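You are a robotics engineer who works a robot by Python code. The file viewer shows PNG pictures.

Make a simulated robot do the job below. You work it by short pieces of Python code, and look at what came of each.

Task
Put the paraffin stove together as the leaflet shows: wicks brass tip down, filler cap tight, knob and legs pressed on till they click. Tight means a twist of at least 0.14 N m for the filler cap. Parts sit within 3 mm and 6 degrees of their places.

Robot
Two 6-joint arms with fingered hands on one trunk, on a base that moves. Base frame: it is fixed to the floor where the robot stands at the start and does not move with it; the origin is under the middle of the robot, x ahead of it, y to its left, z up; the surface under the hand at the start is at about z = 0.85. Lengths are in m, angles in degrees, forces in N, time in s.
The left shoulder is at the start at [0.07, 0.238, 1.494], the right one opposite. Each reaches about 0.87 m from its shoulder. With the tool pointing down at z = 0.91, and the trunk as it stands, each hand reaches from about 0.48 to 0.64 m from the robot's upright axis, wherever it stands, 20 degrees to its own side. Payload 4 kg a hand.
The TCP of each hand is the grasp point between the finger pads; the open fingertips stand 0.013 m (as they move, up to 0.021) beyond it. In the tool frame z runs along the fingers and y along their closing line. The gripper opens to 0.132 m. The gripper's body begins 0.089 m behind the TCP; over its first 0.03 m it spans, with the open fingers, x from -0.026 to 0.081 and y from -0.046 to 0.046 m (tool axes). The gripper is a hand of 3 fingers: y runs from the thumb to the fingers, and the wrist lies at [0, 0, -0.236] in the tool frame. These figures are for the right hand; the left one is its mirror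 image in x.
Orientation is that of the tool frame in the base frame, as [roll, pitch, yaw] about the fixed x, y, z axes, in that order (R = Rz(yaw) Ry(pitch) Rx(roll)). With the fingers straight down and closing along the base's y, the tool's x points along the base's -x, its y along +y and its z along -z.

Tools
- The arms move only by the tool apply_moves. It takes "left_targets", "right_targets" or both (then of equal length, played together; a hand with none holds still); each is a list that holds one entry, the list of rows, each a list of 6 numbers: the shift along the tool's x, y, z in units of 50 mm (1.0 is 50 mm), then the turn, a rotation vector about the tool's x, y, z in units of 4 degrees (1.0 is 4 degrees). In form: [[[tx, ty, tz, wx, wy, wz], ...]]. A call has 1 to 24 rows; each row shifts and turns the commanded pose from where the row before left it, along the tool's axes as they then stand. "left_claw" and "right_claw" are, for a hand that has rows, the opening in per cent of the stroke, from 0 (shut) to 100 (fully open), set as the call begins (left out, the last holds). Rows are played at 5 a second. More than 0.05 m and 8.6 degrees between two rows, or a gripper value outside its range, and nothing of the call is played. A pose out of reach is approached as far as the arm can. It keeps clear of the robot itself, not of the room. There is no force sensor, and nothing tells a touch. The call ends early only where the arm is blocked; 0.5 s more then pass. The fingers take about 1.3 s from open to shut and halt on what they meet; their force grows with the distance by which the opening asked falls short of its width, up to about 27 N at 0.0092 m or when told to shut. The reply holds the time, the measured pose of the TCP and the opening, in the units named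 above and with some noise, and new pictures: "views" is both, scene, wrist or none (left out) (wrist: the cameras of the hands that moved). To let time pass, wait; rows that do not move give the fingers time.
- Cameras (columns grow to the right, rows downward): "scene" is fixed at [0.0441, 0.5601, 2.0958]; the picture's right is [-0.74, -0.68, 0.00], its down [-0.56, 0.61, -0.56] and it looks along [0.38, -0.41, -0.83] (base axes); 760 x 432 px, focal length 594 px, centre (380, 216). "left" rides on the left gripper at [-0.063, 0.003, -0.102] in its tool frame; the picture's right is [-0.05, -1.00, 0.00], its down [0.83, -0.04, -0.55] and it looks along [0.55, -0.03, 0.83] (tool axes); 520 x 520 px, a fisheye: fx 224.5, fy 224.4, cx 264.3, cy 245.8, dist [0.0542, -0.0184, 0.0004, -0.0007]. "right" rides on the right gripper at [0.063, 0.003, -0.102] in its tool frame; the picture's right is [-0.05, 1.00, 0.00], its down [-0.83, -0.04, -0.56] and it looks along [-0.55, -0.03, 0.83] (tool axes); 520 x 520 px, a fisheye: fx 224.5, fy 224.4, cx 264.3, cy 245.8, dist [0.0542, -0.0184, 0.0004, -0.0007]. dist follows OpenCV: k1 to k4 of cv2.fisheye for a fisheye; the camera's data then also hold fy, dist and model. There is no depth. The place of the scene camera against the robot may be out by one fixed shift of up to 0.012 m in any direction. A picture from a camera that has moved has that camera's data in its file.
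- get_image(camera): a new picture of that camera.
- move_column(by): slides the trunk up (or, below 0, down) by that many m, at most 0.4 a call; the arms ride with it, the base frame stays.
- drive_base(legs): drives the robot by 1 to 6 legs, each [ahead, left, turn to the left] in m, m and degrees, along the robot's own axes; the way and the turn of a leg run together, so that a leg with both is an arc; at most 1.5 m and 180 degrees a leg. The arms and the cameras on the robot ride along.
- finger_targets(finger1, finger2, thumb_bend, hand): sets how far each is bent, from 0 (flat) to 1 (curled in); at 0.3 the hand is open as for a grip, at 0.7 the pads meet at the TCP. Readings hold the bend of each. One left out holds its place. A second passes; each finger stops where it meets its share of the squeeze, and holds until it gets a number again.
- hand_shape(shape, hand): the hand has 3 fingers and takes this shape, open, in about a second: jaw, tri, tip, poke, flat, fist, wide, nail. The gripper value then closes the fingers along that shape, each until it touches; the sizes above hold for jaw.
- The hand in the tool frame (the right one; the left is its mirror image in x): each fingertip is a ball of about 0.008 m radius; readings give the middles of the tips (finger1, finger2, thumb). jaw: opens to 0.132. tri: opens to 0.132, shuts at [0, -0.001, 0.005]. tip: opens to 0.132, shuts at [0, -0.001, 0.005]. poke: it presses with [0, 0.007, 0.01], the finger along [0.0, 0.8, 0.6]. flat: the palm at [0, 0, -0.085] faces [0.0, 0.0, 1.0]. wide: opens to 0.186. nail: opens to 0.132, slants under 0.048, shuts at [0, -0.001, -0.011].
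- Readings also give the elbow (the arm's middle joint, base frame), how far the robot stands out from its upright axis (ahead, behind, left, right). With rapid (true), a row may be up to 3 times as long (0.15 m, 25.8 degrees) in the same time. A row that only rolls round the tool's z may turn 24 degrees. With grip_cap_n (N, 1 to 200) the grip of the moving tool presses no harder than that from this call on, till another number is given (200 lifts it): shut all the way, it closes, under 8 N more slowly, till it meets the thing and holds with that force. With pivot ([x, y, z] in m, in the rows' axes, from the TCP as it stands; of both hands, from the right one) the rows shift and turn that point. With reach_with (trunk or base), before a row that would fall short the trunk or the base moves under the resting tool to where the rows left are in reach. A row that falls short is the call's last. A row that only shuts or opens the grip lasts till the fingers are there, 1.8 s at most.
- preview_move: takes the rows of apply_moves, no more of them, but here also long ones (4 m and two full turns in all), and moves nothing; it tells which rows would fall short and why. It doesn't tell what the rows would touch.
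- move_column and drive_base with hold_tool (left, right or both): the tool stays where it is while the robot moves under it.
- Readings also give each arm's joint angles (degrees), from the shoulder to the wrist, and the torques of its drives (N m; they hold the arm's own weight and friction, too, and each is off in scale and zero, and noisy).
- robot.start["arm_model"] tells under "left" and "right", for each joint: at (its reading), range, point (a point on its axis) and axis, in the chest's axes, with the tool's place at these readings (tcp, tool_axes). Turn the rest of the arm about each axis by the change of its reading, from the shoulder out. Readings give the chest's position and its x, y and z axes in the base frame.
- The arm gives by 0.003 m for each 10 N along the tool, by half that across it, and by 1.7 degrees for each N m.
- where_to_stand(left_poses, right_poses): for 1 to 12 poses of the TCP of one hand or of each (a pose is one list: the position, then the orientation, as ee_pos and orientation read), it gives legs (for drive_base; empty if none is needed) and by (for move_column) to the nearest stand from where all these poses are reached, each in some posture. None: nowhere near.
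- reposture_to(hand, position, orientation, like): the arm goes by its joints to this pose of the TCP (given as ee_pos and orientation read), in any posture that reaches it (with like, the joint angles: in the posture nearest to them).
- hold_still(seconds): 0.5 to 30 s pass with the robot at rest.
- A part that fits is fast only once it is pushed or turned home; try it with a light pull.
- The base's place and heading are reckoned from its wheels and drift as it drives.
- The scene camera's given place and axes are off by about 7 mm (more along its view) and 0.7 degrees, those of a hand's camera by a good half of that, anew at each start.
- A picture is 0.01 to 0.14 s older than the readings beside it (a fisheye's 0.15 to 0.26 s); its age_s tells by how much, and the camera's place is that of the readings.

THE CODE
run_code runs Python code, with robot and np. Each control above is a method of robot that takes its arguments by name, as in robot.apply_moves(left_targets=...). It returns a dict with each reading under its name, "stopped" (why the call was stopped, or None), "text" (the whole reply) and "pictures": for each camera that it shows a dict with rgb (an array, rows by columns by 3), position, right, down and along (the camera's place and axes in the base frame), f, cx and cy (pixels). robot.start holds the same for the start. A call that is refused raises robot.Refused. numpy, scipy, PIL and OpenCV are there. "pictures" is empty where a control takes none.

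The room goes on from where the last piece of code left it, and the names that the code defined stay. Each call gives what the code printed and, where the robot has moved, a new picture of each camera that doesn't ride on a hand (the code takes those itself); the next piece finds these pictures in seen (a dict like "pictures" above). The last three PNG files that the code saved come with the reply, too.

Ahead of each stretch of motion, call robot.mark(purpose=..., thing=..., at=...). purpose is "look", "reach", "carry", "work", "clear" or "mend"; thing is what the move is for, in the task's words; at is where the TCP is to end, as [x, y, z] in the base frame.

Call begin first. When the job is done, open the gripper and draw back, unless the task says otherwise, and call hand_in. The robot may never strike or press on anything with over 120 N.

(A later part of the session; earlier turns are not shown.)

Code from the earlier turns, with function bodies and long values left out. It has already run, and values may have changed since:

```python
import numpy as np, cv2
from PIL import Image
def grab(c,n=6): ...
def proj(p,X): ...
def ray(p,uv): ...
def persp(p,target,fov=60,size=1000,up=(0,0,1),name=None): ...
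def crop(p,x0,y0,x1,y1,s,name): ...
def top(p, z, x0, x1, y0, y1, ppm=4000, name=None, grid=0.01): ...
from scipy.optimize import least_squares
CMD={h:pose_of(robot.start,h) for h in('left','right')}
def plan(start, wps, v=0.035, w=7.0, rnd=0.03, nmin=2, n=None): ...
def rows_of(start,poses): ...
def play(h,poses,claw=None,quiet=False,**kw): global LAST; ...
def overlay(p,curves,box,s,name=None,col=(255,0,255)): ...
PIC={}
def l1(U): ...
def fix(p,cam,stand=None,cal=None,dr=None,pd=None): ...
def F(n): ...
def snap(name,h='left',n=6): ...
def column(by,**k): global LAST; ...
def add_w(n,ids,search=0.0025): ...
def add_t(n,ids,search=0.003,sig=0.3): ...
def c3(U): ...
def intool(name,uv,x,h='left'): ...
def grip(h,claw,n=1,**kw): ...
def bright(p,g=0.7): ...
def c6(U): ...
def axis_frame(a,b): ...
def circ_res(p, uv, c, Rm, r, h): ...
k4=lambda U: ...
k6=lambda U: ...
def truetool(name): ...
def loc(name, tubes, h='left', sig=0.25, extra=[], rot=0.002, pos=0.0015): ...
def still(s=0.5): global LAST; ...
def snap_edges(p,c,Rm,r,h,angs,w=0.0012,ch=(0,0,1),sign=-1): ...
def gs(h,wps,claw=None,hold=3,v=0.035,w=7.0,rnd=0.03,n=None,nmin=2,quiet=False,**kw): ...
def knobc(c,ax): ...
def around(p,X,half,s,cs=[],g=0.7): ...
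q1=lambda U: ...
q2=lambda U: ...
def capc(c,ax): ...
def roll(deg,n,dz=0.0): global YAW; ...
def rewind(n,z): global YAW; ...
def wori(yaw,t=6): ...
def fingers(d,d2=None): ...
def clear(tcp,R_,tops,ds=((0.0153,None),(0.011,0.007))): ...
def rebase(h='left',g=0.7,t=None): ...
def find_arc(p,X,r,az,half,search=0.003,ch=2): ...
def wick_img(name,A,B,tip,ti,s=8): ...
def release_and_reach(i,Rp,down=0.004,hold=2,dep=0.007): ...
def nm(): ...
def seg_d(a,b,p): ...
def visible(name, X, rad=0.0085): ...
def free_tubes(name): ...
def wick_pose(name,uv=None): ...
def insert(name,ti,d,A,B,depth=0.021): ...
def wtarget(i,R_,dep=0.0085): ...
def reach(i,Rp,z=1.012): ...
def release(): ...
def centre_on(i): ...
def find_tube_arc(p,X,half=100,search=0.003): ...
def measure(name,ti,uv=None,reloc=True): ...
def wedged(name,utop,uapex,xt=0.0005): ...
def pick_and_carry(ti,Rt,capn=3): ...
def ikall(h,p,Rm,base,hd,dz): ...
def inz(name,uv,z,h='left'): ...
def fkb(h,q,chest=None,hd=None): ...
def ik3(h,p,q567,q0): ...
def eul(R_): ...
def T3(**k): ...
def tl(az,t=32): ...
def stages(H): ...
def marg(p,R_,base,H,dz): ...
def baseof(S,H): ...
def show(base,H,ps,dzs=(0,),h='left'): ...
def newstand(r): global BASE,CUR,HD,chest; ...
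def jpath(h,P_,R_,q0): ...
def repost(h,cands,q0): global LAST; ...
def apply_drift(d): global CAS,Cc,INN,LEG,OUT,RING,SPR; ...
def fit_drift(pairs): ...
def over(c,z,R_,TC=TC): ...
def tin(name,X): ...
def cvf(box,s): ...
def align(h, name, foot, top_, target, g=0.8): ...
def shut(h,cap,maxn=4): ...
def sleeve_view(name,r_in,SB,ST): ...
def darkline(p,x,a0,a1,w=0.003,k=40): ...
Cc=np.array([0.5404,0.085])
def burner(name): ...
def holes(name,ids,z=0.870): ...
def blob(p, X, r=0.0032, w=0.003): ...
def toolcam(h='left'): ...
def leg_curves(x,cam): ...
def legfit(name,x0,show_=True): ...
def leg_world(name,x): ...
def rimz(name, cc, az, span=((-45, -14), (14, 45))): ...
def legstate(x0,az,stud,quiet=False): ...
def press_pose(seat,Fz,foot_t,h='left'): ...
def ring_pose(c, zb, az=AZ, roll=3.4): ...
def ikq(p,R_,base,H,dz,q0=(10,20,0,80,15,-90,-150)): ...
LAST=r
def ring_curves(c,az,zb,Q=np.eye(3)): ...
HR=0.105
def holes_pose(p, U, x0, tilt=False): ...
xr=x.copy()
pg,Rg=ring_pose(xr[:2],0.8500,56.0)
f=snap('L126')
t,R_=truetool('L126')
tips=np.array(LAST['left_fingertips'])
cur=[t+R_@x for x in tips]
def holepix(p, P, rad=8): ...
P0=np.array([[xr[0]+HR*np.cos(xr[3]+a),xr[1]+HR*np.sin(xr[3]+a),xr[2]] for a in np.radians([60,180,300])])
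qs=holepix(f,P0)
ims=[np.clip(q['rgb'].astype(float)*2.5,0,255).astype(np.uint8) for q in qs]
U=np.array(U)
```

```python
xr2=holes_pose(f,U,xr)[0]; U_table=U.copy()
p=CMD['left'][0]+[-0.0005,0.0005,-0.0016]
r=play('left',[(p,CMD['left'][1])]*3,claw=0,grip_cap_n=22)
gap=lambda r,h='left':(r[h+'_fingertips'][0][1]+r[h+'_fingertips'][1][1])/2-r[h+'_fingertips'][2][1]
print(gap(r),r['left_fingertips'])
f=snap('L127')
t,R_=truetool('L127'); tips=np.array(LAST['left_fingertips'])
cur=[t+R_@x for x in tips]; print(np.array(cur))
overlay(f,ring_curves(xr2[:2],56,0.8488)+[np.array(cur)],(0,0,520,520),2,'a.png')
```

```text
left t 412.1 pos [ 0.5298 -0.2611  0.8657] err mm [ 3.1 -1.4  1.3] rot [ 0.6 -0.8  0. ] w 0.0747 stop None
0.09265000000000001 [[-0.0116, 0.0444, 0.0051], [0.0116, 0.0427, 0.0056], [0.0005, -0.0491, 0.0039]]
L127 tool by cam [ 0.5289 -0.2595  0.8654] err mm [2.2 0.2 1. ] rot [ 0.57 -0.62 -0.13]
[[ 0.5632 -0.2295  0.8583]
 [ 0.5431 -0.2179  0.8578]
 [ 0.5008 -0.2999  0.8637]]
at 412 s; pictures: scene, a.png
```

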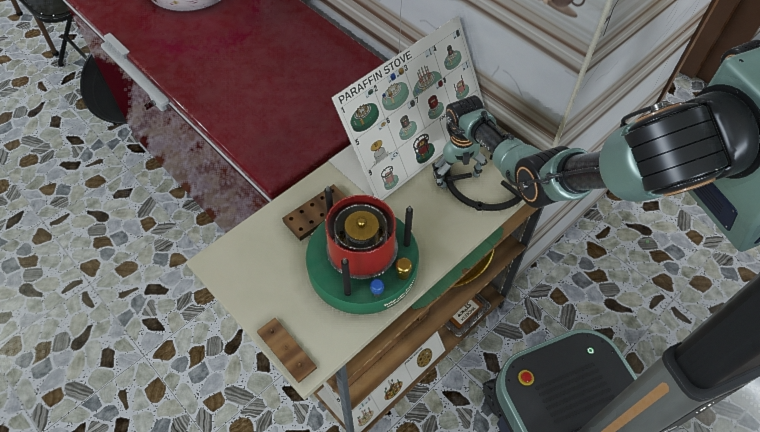

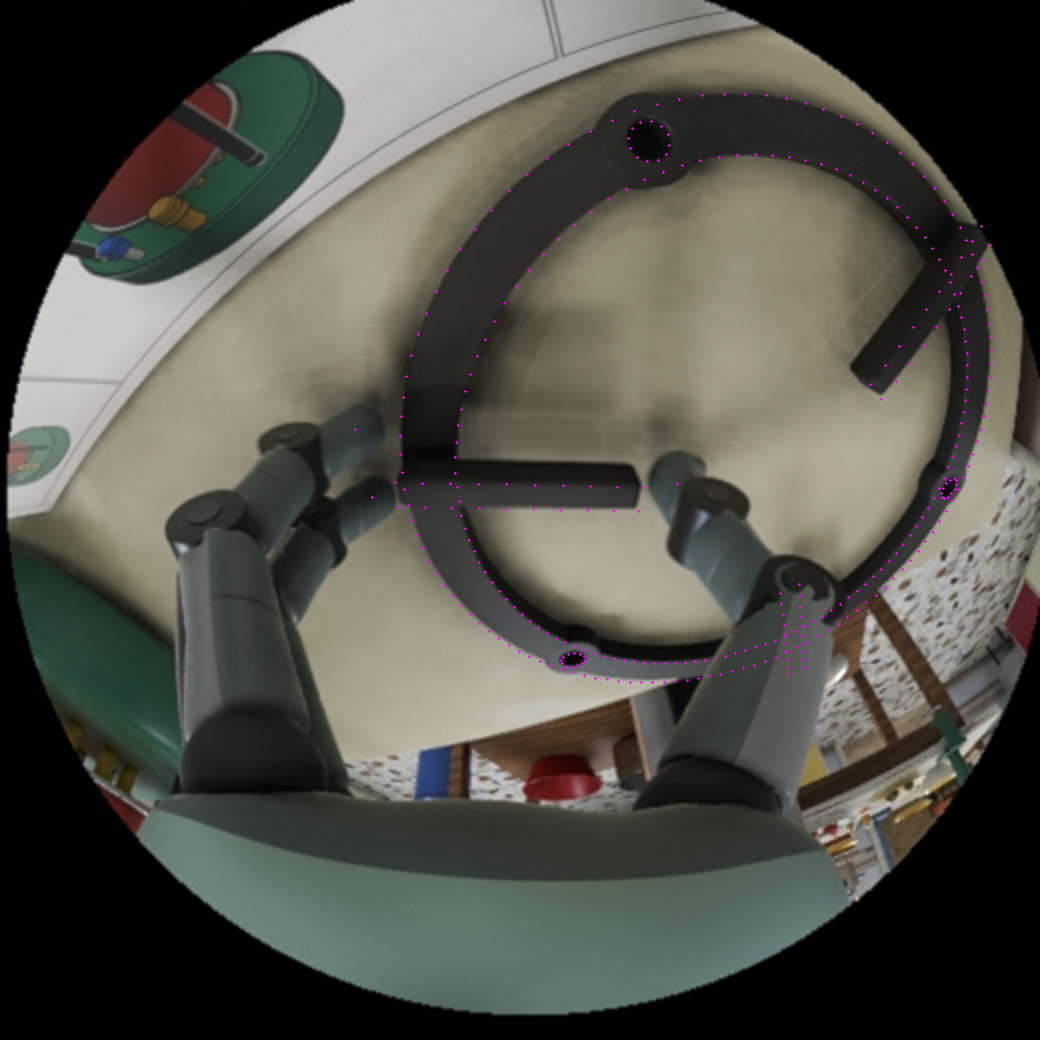

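```python
p=CMD['left'][0]+[0.0,0.0,0.0018]
r=play('left',[(p,CMD['left'][1])]*5,claw=0,grip_cap_n=26)
print(gap(r),r['left_fingertips'])
f=snap('L128')
t,R_=truetool('L128'); tips=np.array(LAST['left_fingertips'])
cur=[t+R_@x for x in tips]; print(np.array(cur))
overlay(f,ring_curves(xr2[:2],56,0.8488)+[np.array(cur)],(0,0,520,520),2,'a.png')
```

```text
left t 415.0 pos [ 0.5297 -0.2609  0.8652] err mm [ 3.  -1.2 -1. ] rot [ 0.5 -0.6 -0.1] w 0.0598 stop None
0.07665 [[-0.0117, 0.0342, 0.0054], [0.0119, 0.0353, 0.0042], [0.0, -0.0419, 0.0039]]
L128 tool by cam [ 0.5293 -0.2596  0.8662] err mm [2.7 0.1 0. ] rot [ 0.52 -0.43 -0.06]
[[ 0.558  -0.2381  0.8592]
 [ 0.5391 -0.2239  0.8603]
 [ 0.5058 -0.2944  0.8643]]
at 415 s; pictures: scene, a.png
```

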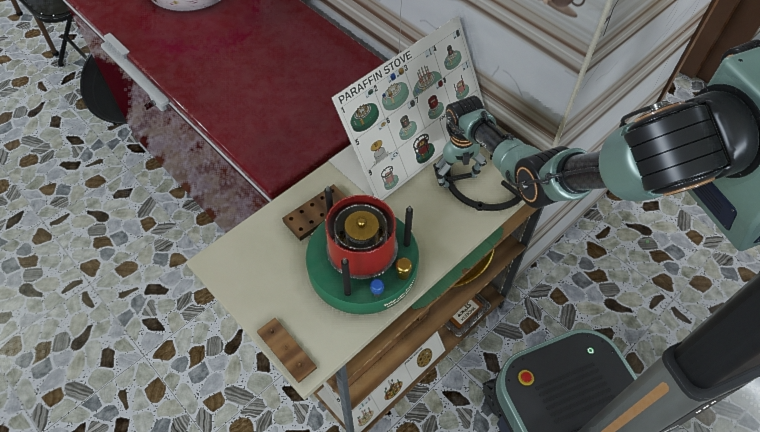

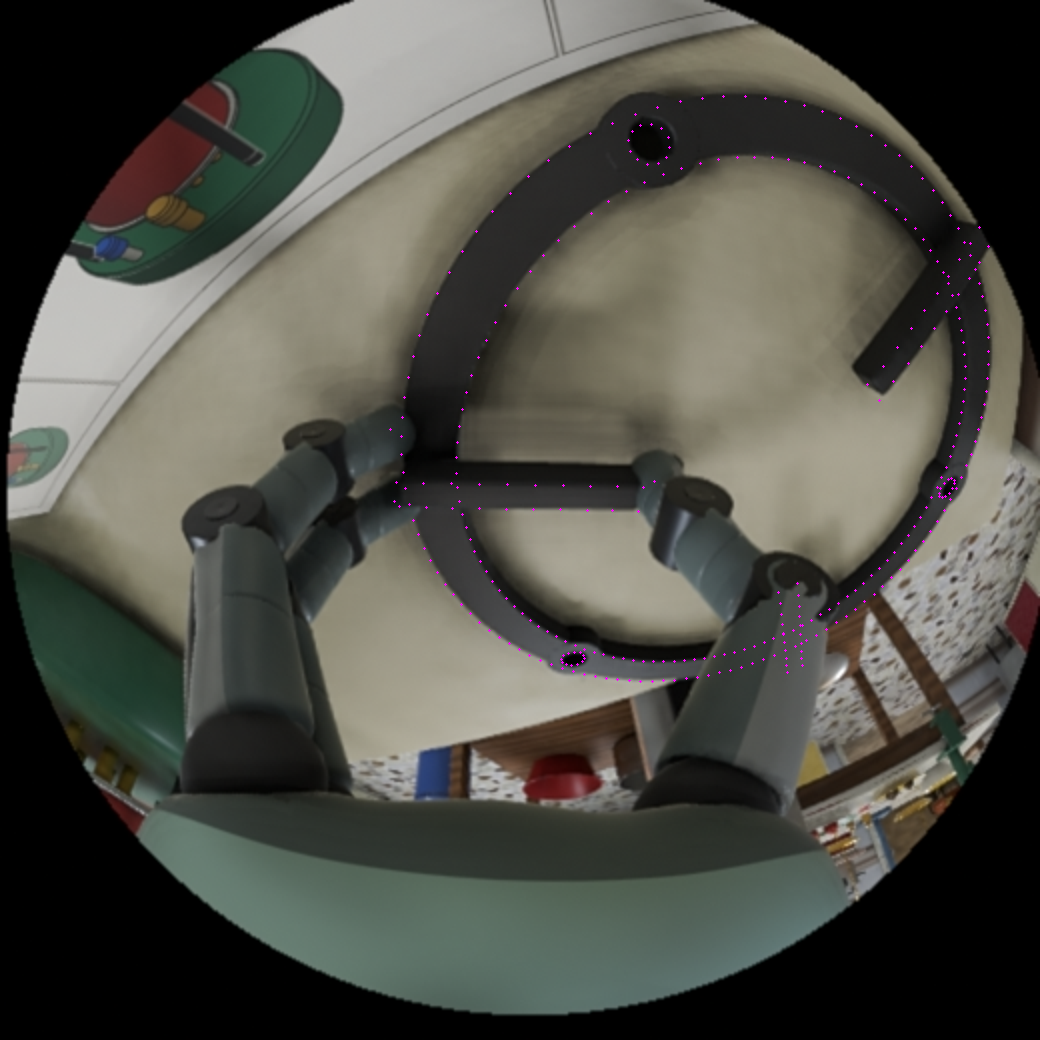

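```python
q1=persp(f,cur[0],fov=30,size=700,up=R_@[0,0,-1.]+R_@[1,0,0]); q2=persp(f,cur[2],fov=30,size=700,up=R_@[0,0,-1.]+R_@[1,0,0])
ims=[]
for q in (q1,q2):
    q['rgb']=(255*(q['rgb']/255.)**0.55).astype(np.uint8)
    ims.append(overlay(q,ring_curves(xr2[:2],56,0.8488)+[np.array(cur)],(0,0,700,700),1))
Image.fromarray(np.hstack(ims)).save('a.png')
print(LAST['left_joint torques'],LAST['left_bend'])
```

```text
[11.16, -2.26, 0.16, 3.86, 0.7, -0.5, 0.06] [0.54, 0.54, 0.5]
at 415 s; pictures: a.png
```

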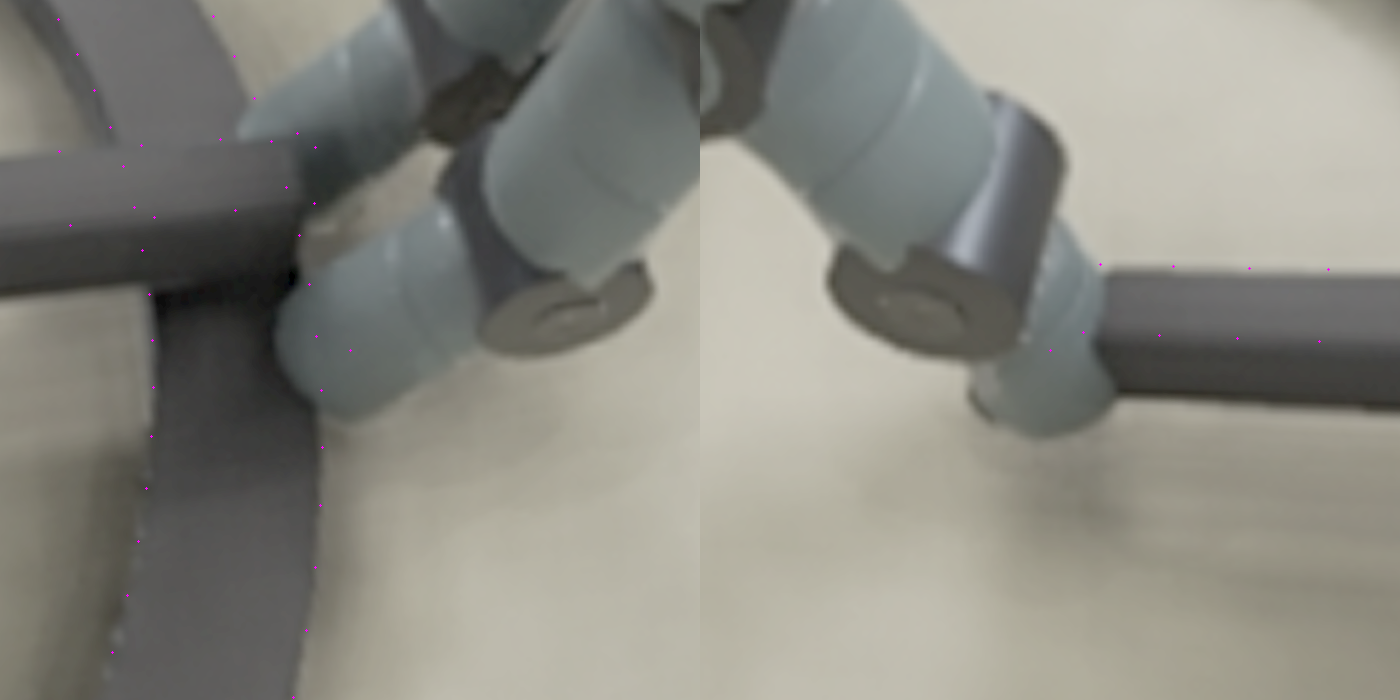

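```python
def holes_uv(p,P,show=None):
    qs=holepix(p,P); U=[]; ims=[]
    for q in qs:
        im=(255*(q['rgb']/255.)**0.5).astype(np.uint8)
        g=cv2.GaussianBlur(q['rgb'].astype(np.float32).mean(2),(0,0),2)
        sub=g[80:160,80:160]; iy,ix=np.unravel_index(np.argmin(sub),sub.shape); lo=sub.min()
        ringv=np.median(np.r_[g[iy+80-5:iy+80+5,35:50].ravel(),g[iy+80-5:iy+80+5,190:205].ravel()]); th=(lo+ringv)/2
        n,lab=cv2.connectedComponents((g<th).astype(np.uint8)); m=lab==lab[iy+80,ix+80]; v,u=np.nonzero(m); uv=np.array([u.mean(),v.mean()])
        cv2.drawContours(im,cv2.findContours(m.astype(np.uint8),cv2.RETR_EXTERNAL,cv2.CHAIN_APPROX_NONE)[0],-1,(255,0,255),1); ims.append(im)
        U.append(proj(p,q['position']+ray(q,uv)))
    if show: Image.fromarray(np.hstack(ims)).resize((1440,480)).save(show)
    return np.array(U)
P0=holes_pose(F('L126'),U_table,xr2)[1]
U0=holes_uv(F('L128'),P0); x0_,P0,res=holes_pose(F('L128'),U0,xr2); print(U0,x0_,res)
t0,R0=truetool('L128'); Ht=[R0.T@(x-t0) for x in P0]; print(np.array(Ht))
robot.mark(purpose='carry',thing='pot ring',at=[0.585,0.153,1.061])
p=CMD['left'][0]+[0.0015,0.0,0.016]
gs('left',[(p,None)],v=0.005)
print(gap(LAST),LAST['left_fingertips'],LAST['left_joint torques'])
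f=snap('L129'); t,R_=truetool('L129')
Qh=R_@R0.T
cur=[(c_-t0)@Qh.T+t for c_ in ring_curves(x0_[:2],np.degrees(x0_[3]),x0_[2]-0.010)]
overlay(f,cur,(0,0,520,520),2,'a.png')
```

```text
[[286.7514 329.1987]
 [474.3632 243.3015]
 [324.7988  69.8635]] [ 0.4826 -0.3265  0.8597  0.98  ] [-0.    0.12 -0.11 -0.11  0.04 -0.01]
[[ 0.0924 -0.0291  0.0078]
 [ 0.0009 -0.1861  0.0154]
 [-0.0894 -0.0284  0.008 ]]
left t 416.7 pos [ 0.5285 -0.2606  0.8808] err mm [ 0.3 -0.9 -1.4] rot [-0.  -0.2 -0.1] w 0.0596 stop None
0.07665 [[-0.0117, 0.0342, 0.0054], [0.0119, 0.0353, 0.0042], [0.0, -0.0419, 0.0039]] [14.88, -0.54, 0.28, 6.41, 0.34, -0.12, 0.02]
L129 tool by cam [ 0.528  -0.2595  0.8813] err mm [-0.1  0.1 -0.8] rot [-0.   -0.35 -0.13]
at 417 s; pictures: scene, a.png
```

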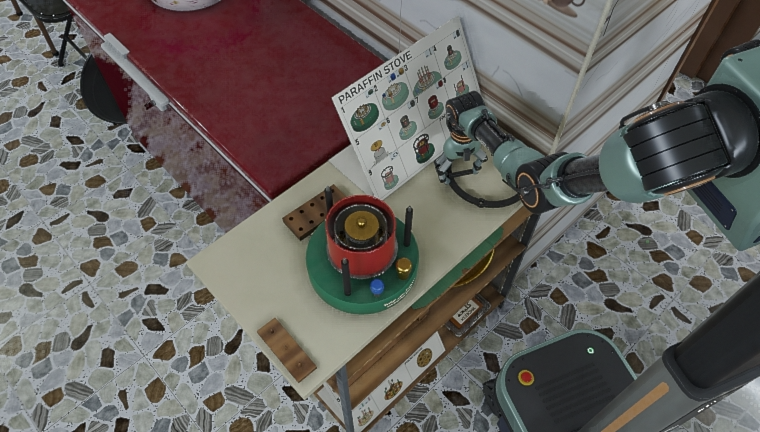

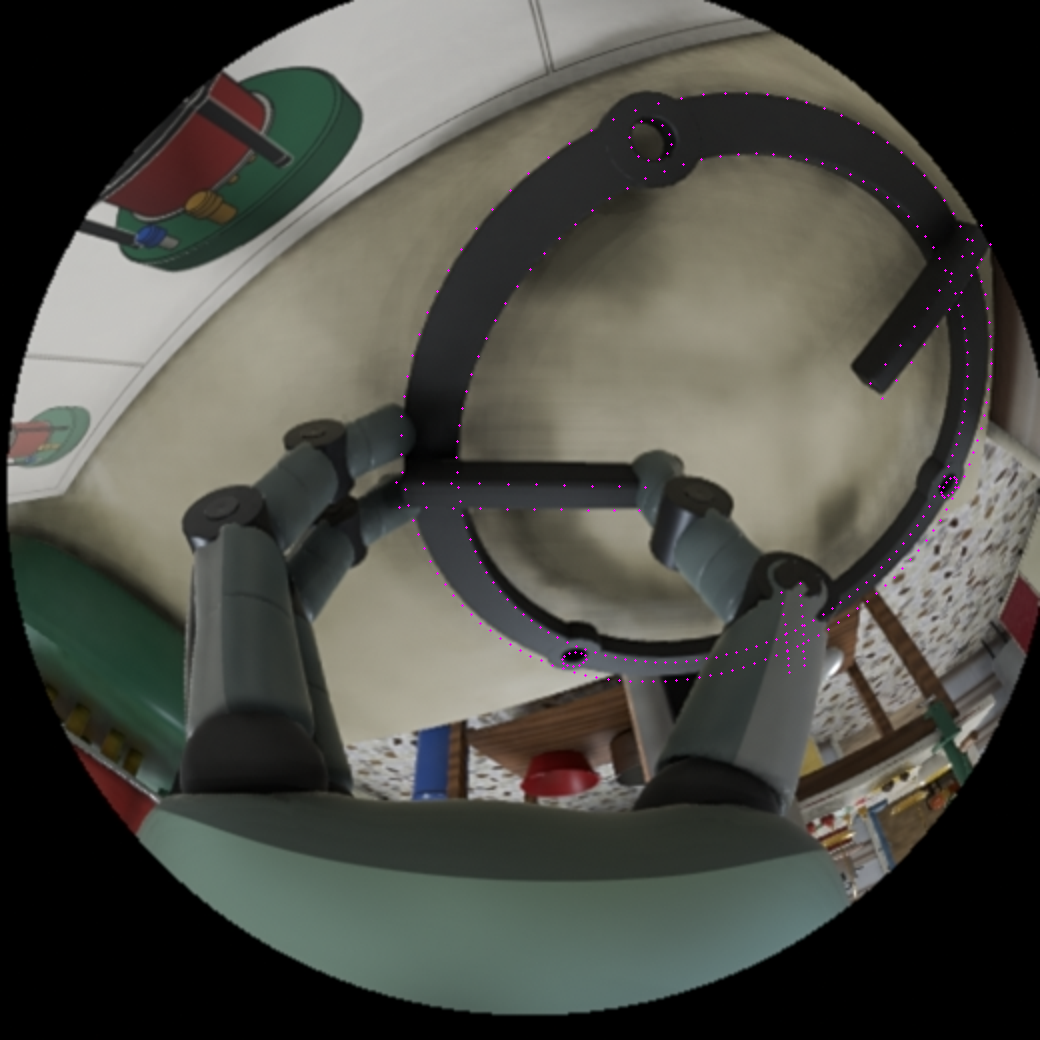

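```python
off=t0-np.r_[x0_[:2],x0_[2]-0.0095]; print(off)
hover=np.r_[Cc,1.077]+off
wps=[([0.531,-0.240,1.02],None),([0.545,-0.125,1.105],None),(hover+[-0.008,-0.05,0.008],None),(hover,None)]
ps=plan(CMD['left'],wps,v=0.032,rnd=0.05); print(len(ps))
r=robot.preview_move(left_targets=[rows_of(CMD['left'],ps)]) if len(ps)<=24 else None
print(r['text'] if r else '')
for p_,_ in ps: print(np.round(p_-off,3))
```

```text
[0.0468 0.0669 0.016 ]
22
every row is in reach
left fingertips at the last pose, as now bent (base frame): [[0.613, 0.175, 1.084], [0.593, 0.189, 1.084], [0.56, 0.119, 1.089]]
[ 0.481 -0.326  0.871]
[ 0.482 -0.324  0.884]
[ 0.482 -0.321  0.907]
[ 0.483 -0.317  0.936]
[ 0.484 -0.312  0.966]
[ 0.485 -0.302  0.993]
[ 0.487 -0.286  1.016]
[ 0.489 -0.265  1.035]
[ 0.492 -0.241  1.053]
[ 0.495 -0.216  1.07 ]
[ 0.499 -0.19   1.081]
[ 0.502 -0.162  1.087]
[ 0.506 -0.133  1.088]
[ 0.511 -0.103  1.087]
[ 0.515 -0.073  1.087]
[ 0.519 -0.043  1.086]
[ 0.523 -0.013  1.086]
[0.527 0.017 1.085]
[0.531 0.046 1.083]
[0.535 0.069 1.08 ]
[0.537 0.082 1.078]
[0.538 0.087 1.077]
at 417 s; pictures: scene
```

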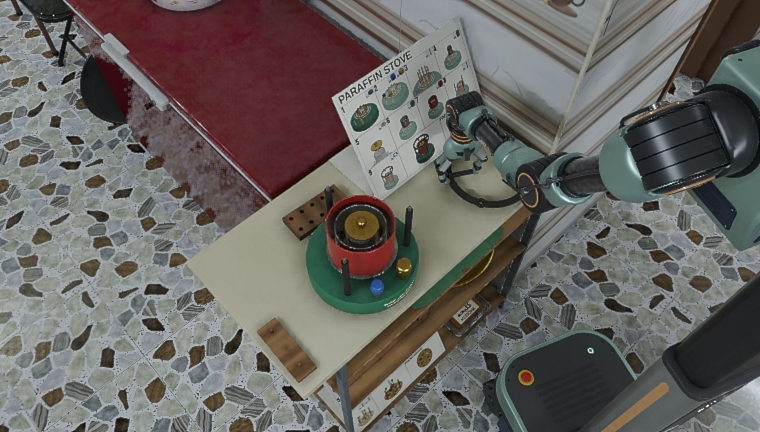

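```python
wps=[([0.531,-0.240,1.02],None),([0.545,-0.125,1.110],None),(hover+[-0.008,-0.05,0.012],None),(hover,None)]
gs('left',wps,v=0.032,rnd=0.05,n=21,hold=3)
print(gap(LAST),LAST['left_fingertips'],LAST['left_joint torques'],LAST['left_joint angles'])
f=snap('L130'); t,R_=truetool('L130')
Qh=R_@R0.T
cur=[(c_-t0)@Qh.T+t for c_ in ring_curves(x0_[:2],np.degrees(x0_[3]),x0_[2]-0.010)]
PINS=np.array([[Cc[0]+HR*np.cos(a),Cc[1]+HR*np.sin(a),1.060] for a in np.radians([116,236,356])])
overlay(f,cur+[PINS],(0,0,520,520),2,'a.png')
```

```text
left t 422.2 pos [0.5846 0.154  1.0886] err mm [ 0.2  0.5 -4.4] rot [-0.4 -0.4 -0.1] w 0.0 stop None
0.00215 [[-0.0112, 0.0006, 0.0037], [0.0124, -0.0001, 0.0033], [-0.0003, -0.0019, 0.0002]] [7.17, 15.24, 0.15, 2.6, 0.11, 0.03, 0.03] [8.0, 62.5, 0.0, 68.7, 64.7, -89.1, 62.5]
L130 tool by cam [0.585  0.1534 1.0902] err mm [ 0.6 -0.1 -2.8] rot [-0.25 -0.13 -0.1 ]
at 422 s; pictures: scene, a.png
```

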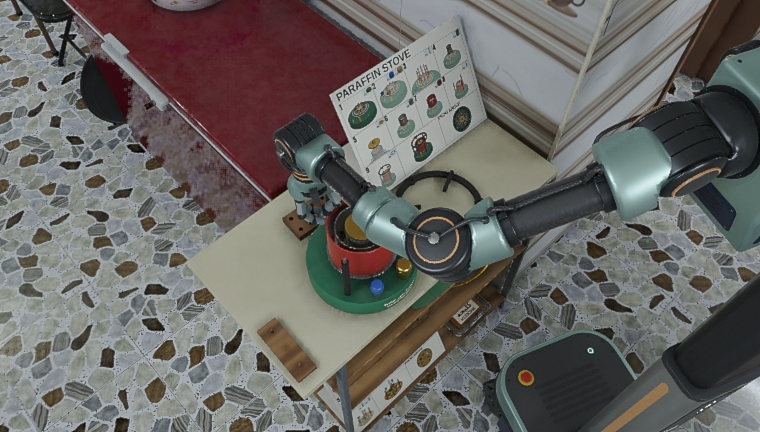

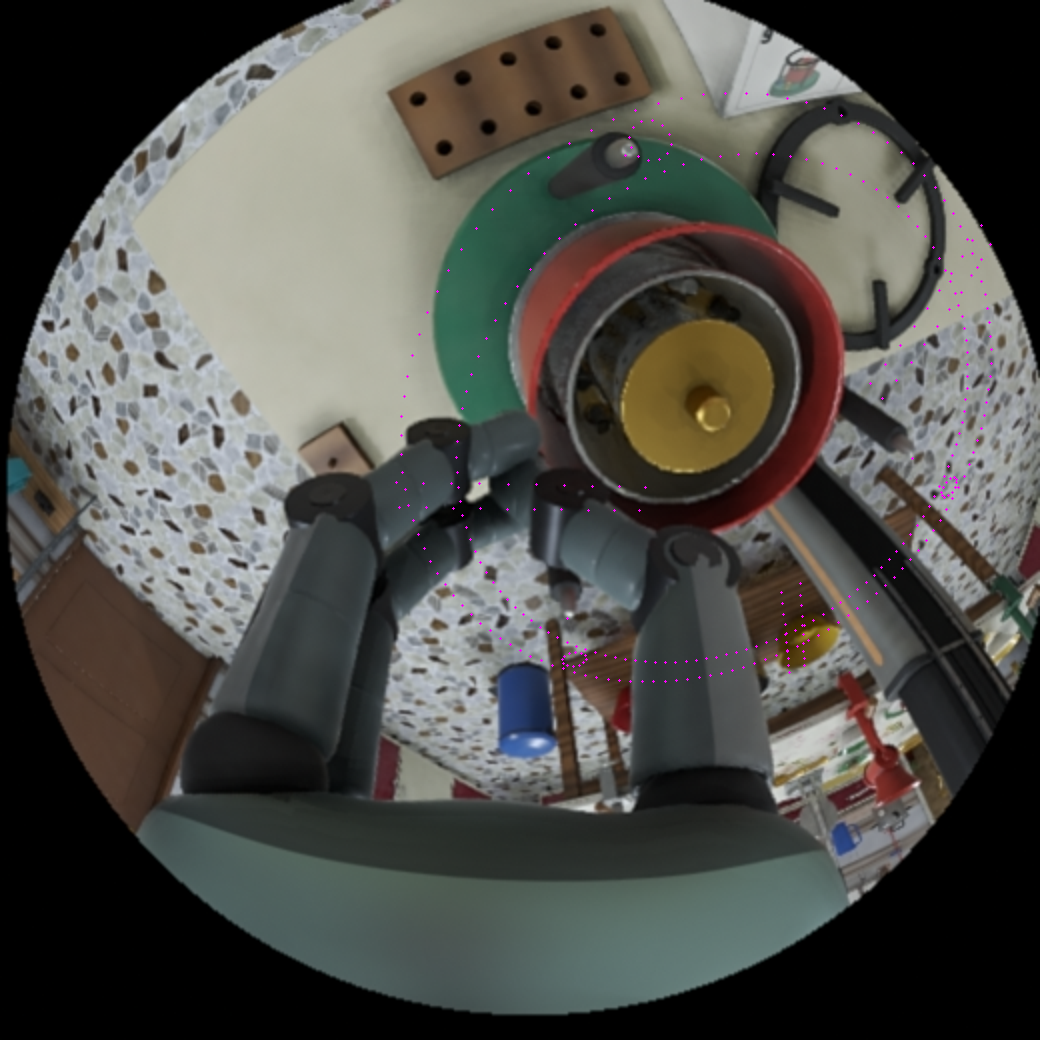

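```python
print([k for k in PIC.keys()][-30:])
S=grab('scene',8)
crop(S,290,0,570,320,4,'a.png')
q=persp(f,[0.53,-0.17,0.85],fov=60,size=1000,name='b.png')
```

```text
['L101', 'L102', 'L103', 'L104', 'L105', 'L106', 'L107', 'L108', 'L109', 'L110', 'L111', 'L112', 'L113', 'L114', 'L115', 'L116', 'L117', 'L118', 'L119', 'L120', 'L121', 'L122', 'L123', 'L124', 'L125', 'L126', 'L127', 'L128', 'L129', 'L130']
at 422 s; pictures: a.png, b.png
```

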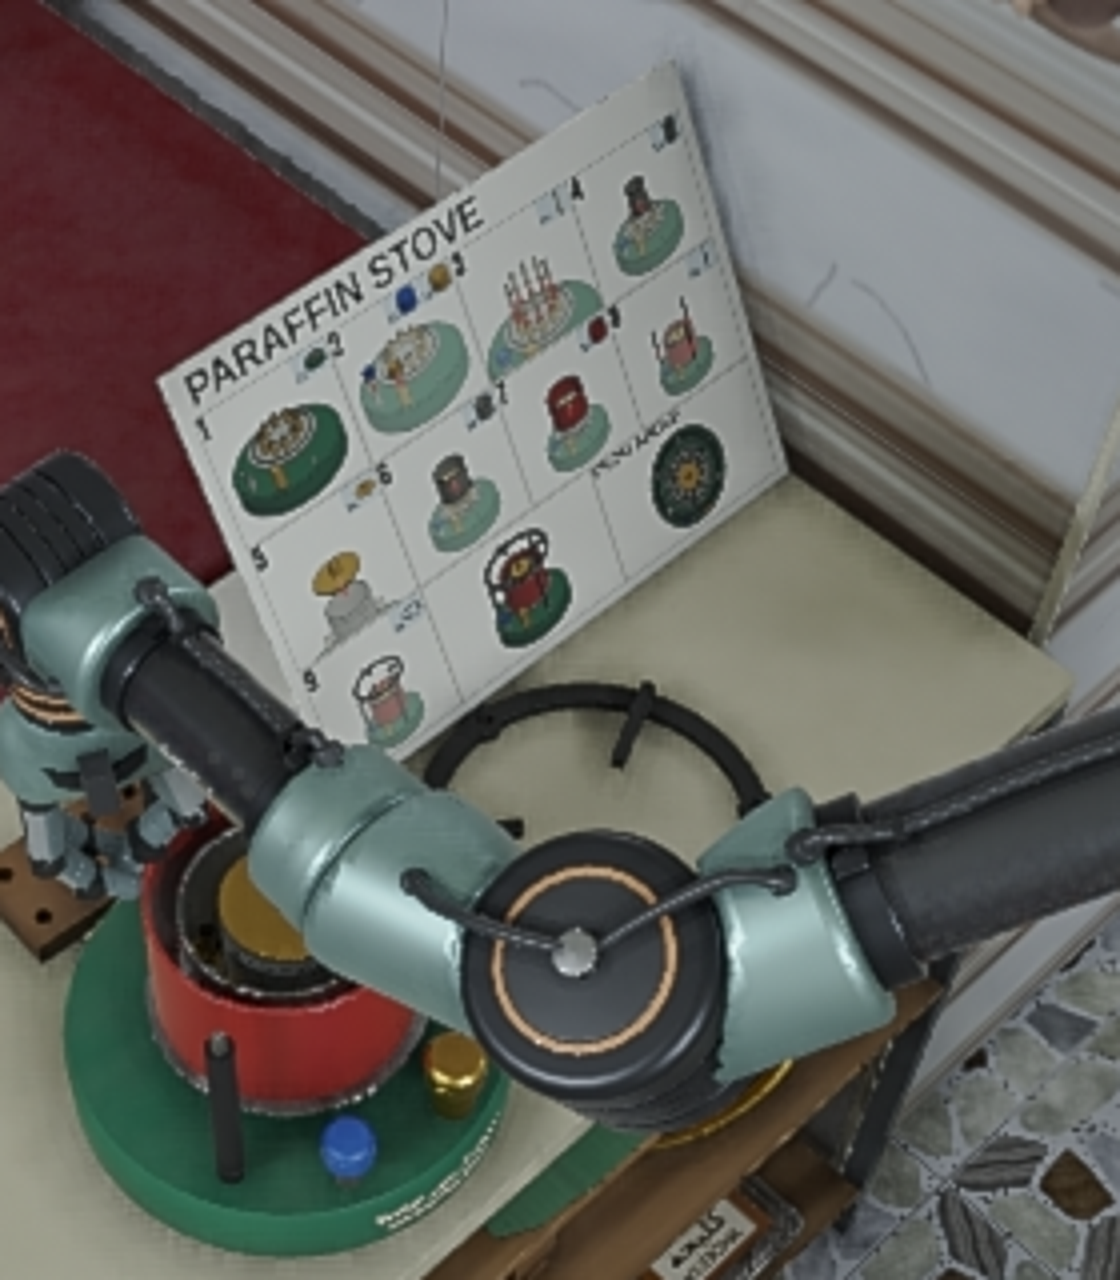

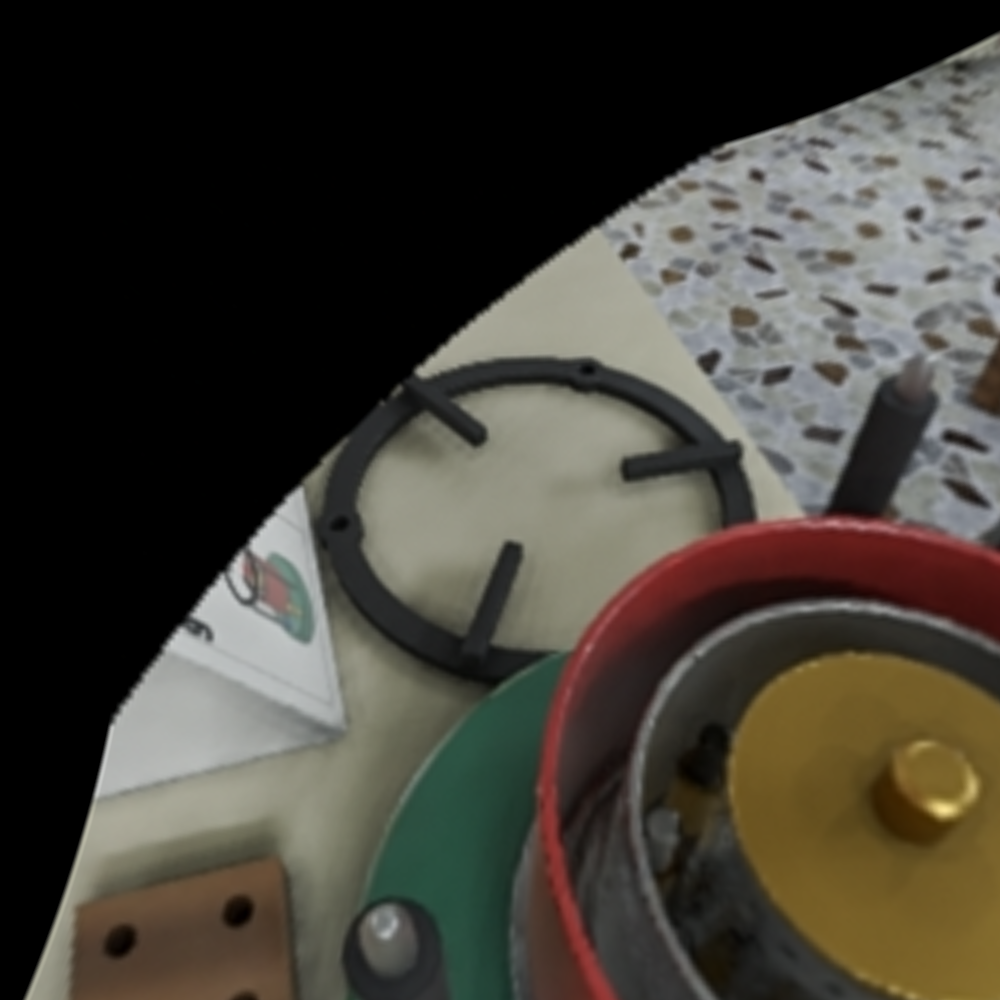

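```python
print([(k,v[1],v[2]) for k,v in PIC.items() if v[1]=='scene'])
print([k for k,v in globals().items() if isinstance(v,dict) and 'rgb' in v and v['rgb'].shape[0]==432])
print(burner('L130'))
Sf=fix(S,'scene')
S0=robot.start['pictures']['scene']
a=np.array(Image.fromarray(S0['rgb'][0:330,290:570]).resize((840,990),Image.BICUBIC)); b=np.array(Image.fromarray(S['rgb'][0:330,290:570]).resize((840,990),Image.BICUBIC))
Image.fromarray(np.hstack([a,b])).save('a.png')
top(f,0.859,0.37,0.70,-0.33,0.0,ppm=3000,name='b.png',grid=0.02)
top(Sf,0.859,0.37,0.70,-0.33,0.0,ppm=3000,name='c.png',grid=0.02);
```

```text
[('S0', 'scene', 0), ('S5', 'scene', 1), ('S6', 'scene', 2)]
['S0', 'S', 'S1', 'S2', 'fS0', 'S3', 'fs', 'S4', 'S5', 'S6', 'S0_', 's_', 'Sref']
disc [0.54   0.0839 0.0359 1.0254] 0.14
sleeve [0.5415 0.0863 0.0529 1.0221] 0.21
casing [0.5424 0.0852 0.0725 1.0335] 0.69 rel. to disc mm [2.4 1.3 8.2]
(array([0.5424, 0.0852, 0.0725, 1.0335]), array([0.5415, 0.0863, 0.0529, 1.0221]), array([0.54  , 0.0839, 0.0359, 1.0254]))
at 422 s; pictures: a.png, b.png, c.png
```

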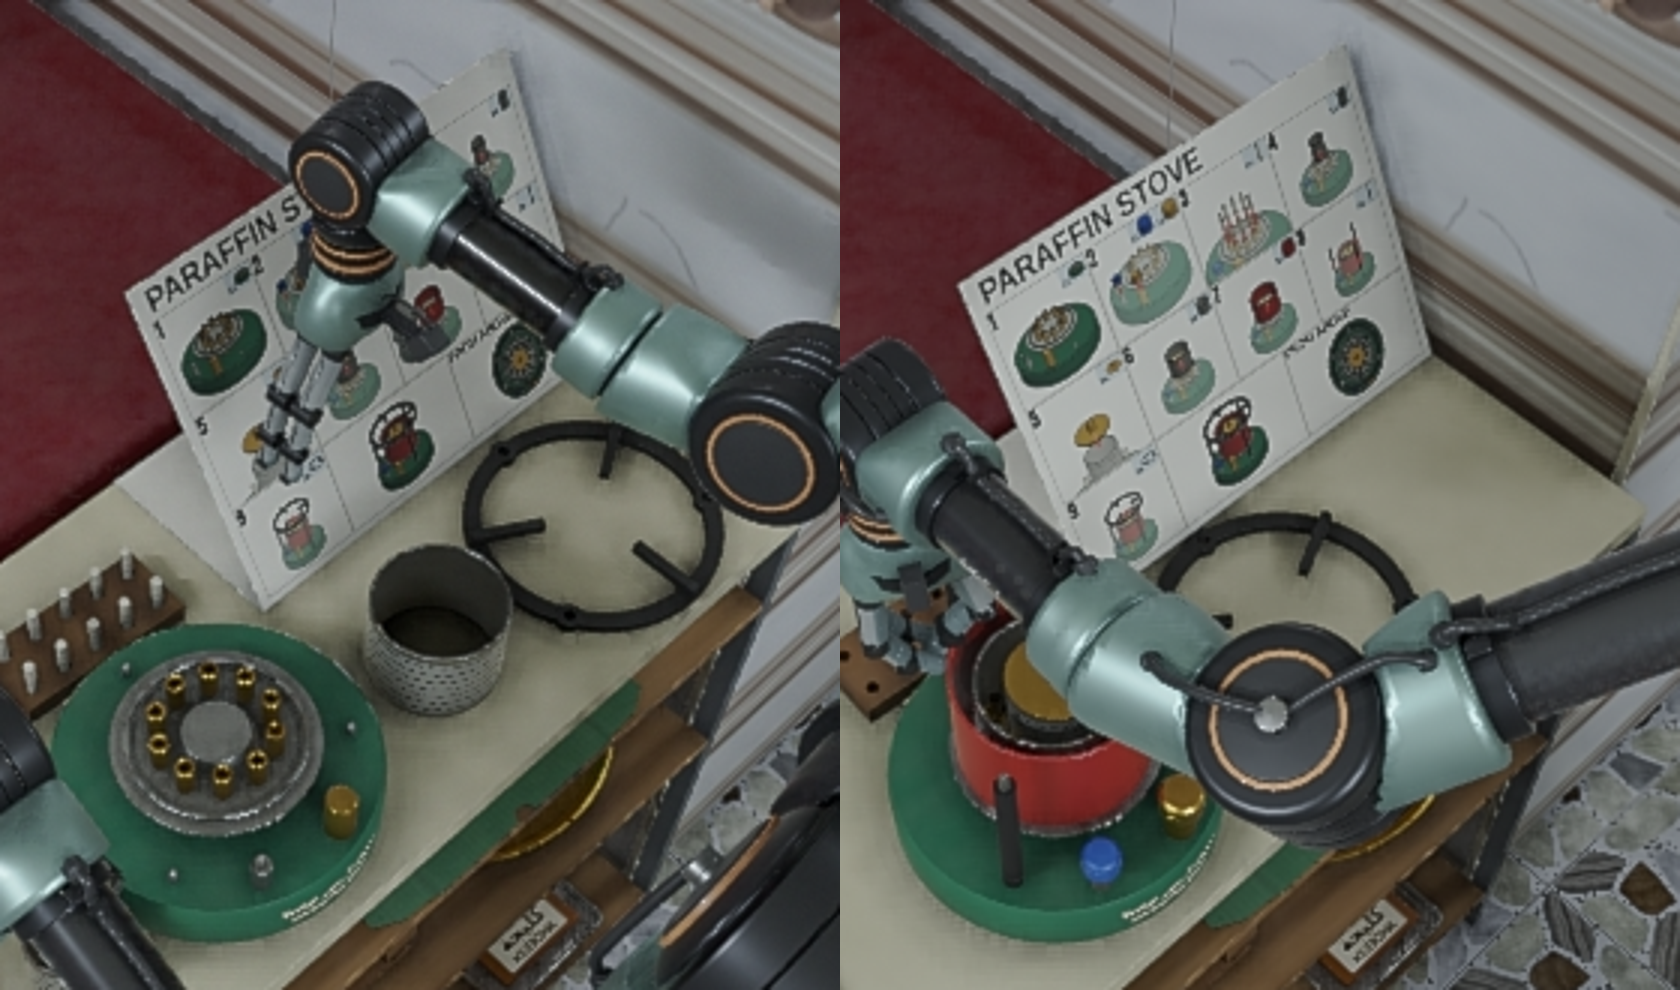

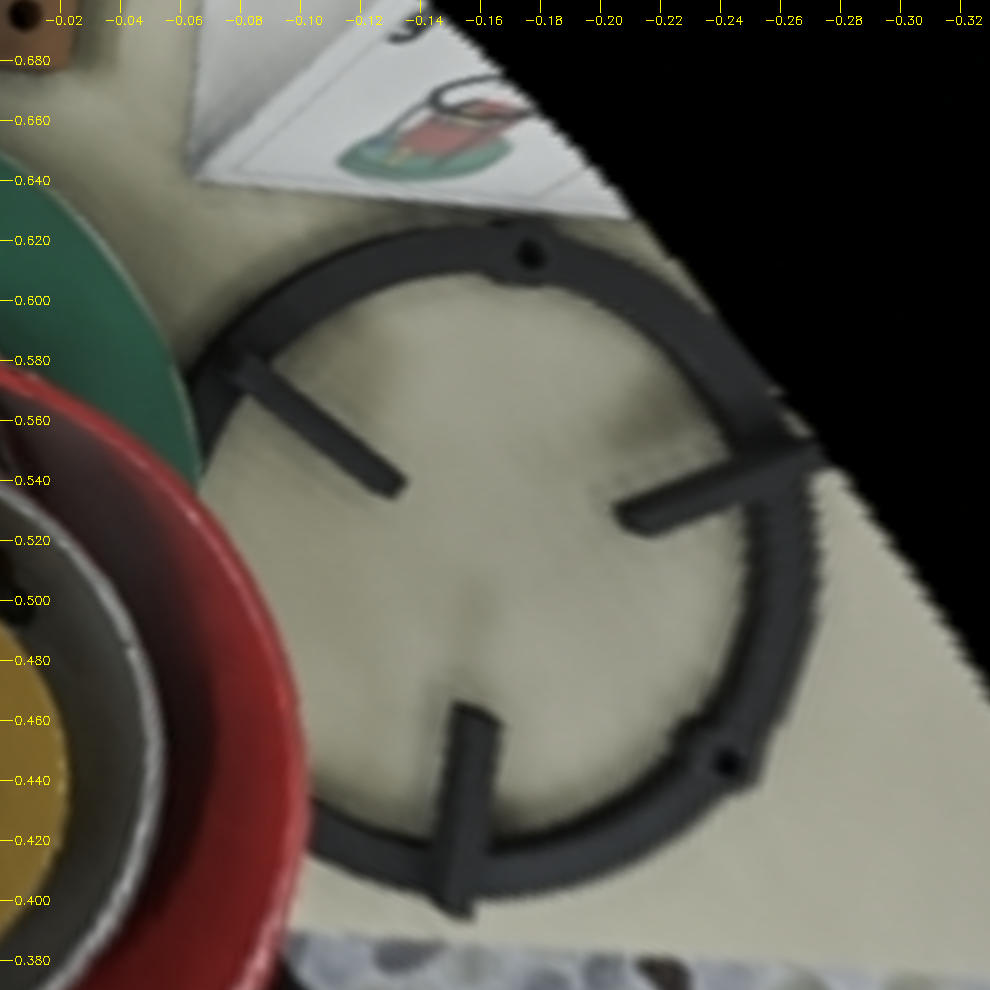

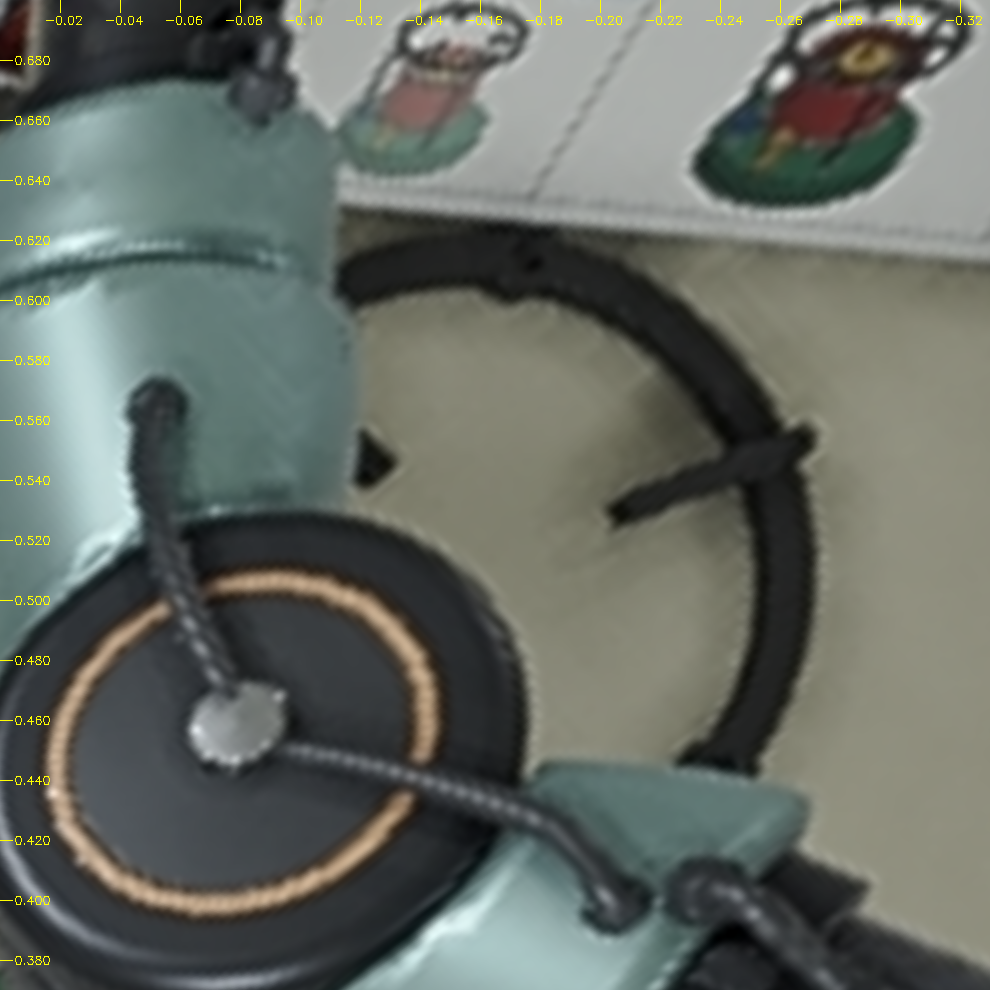

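```python
def barbox(c,az,z0,z1,r0=0.046,r1=0.113,w=0.004,n=14):
    e=np.array([np.cos(np.radians(az)),np.sin(np.radians(az)),0]); s=np.array([-e[1],e[0],0]); C=np.r_[c[:2],0]; out=[]
    for a in (-w,w):
        for z in (z0,z1): out+=[C+e*r+s*a+[0,0,z] for r in np.linspace(r0,r1,n)]
    return np.array(out)
ims=[]
for n_,x_ in (('L126',xr2),('L124',xr)):
    p_=F(n_); row=[]
    for a,rr in ((0,0.05),(240,0.05),(240,0.1)):
        az=np.degrees(x_[3])+a; X=np.r_[x_[:2]+rr*np.array([np.cos(np.radians(az)),np.sin(np.radians(az))]),0.865]
        q=persp(p_,X,fov=np.degrees(2*np.arctan(0.022/np.linalg.norm(X-p_['position']))),size=500); q['rgb']=(255*(q['rgb']/255.)**0.55).astype(np.uint8)
        row.append(overlay(q,[barbox(x_,az,x_[2],x_[2]+0.012,n=35)],(0,0,500,500),1))
    ims.append(np.hstack(row))
Image.fromarray(np.vstack(ims)).save('a.png')
f=F('L130')
P=np.array([[0.615,-0.1765,0.859],[0.4455,-0.2425,0.859]]); U=proj(f,P)
def PP(x): return np.array([[x[0]+HR*np.cos(x[2]+a),x[1]+HR*np.sin(x[2]+a),0.859] for a in np.radians([300,180])])
s=least_squares(lambda x:(proj(f,PP(x))-U).ravel(),[0.512,-0.159,np.radians(50)],x_scale=0.001); xn=s.x; print(xn[:2],np.degrees(xn[2]),s.fun)
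q=persp(f,[0.51,-0.16,0.85],fov=45,size=900); q['rgb']=(255*(q['rgb']/255.)**0.7).astype(np.uint8)
overlay(q,ring_curves(xn[:2],np.degrees(xn[2]),0.849),(0,0,900,900),1,'b.png');
```

```text
[ 0.5112 -0.1606] 51.270933176628674 [ 0.0038  0.0035 -0.0065 -0.005 ]
at 422 s; pictures: a.png, b.png
```

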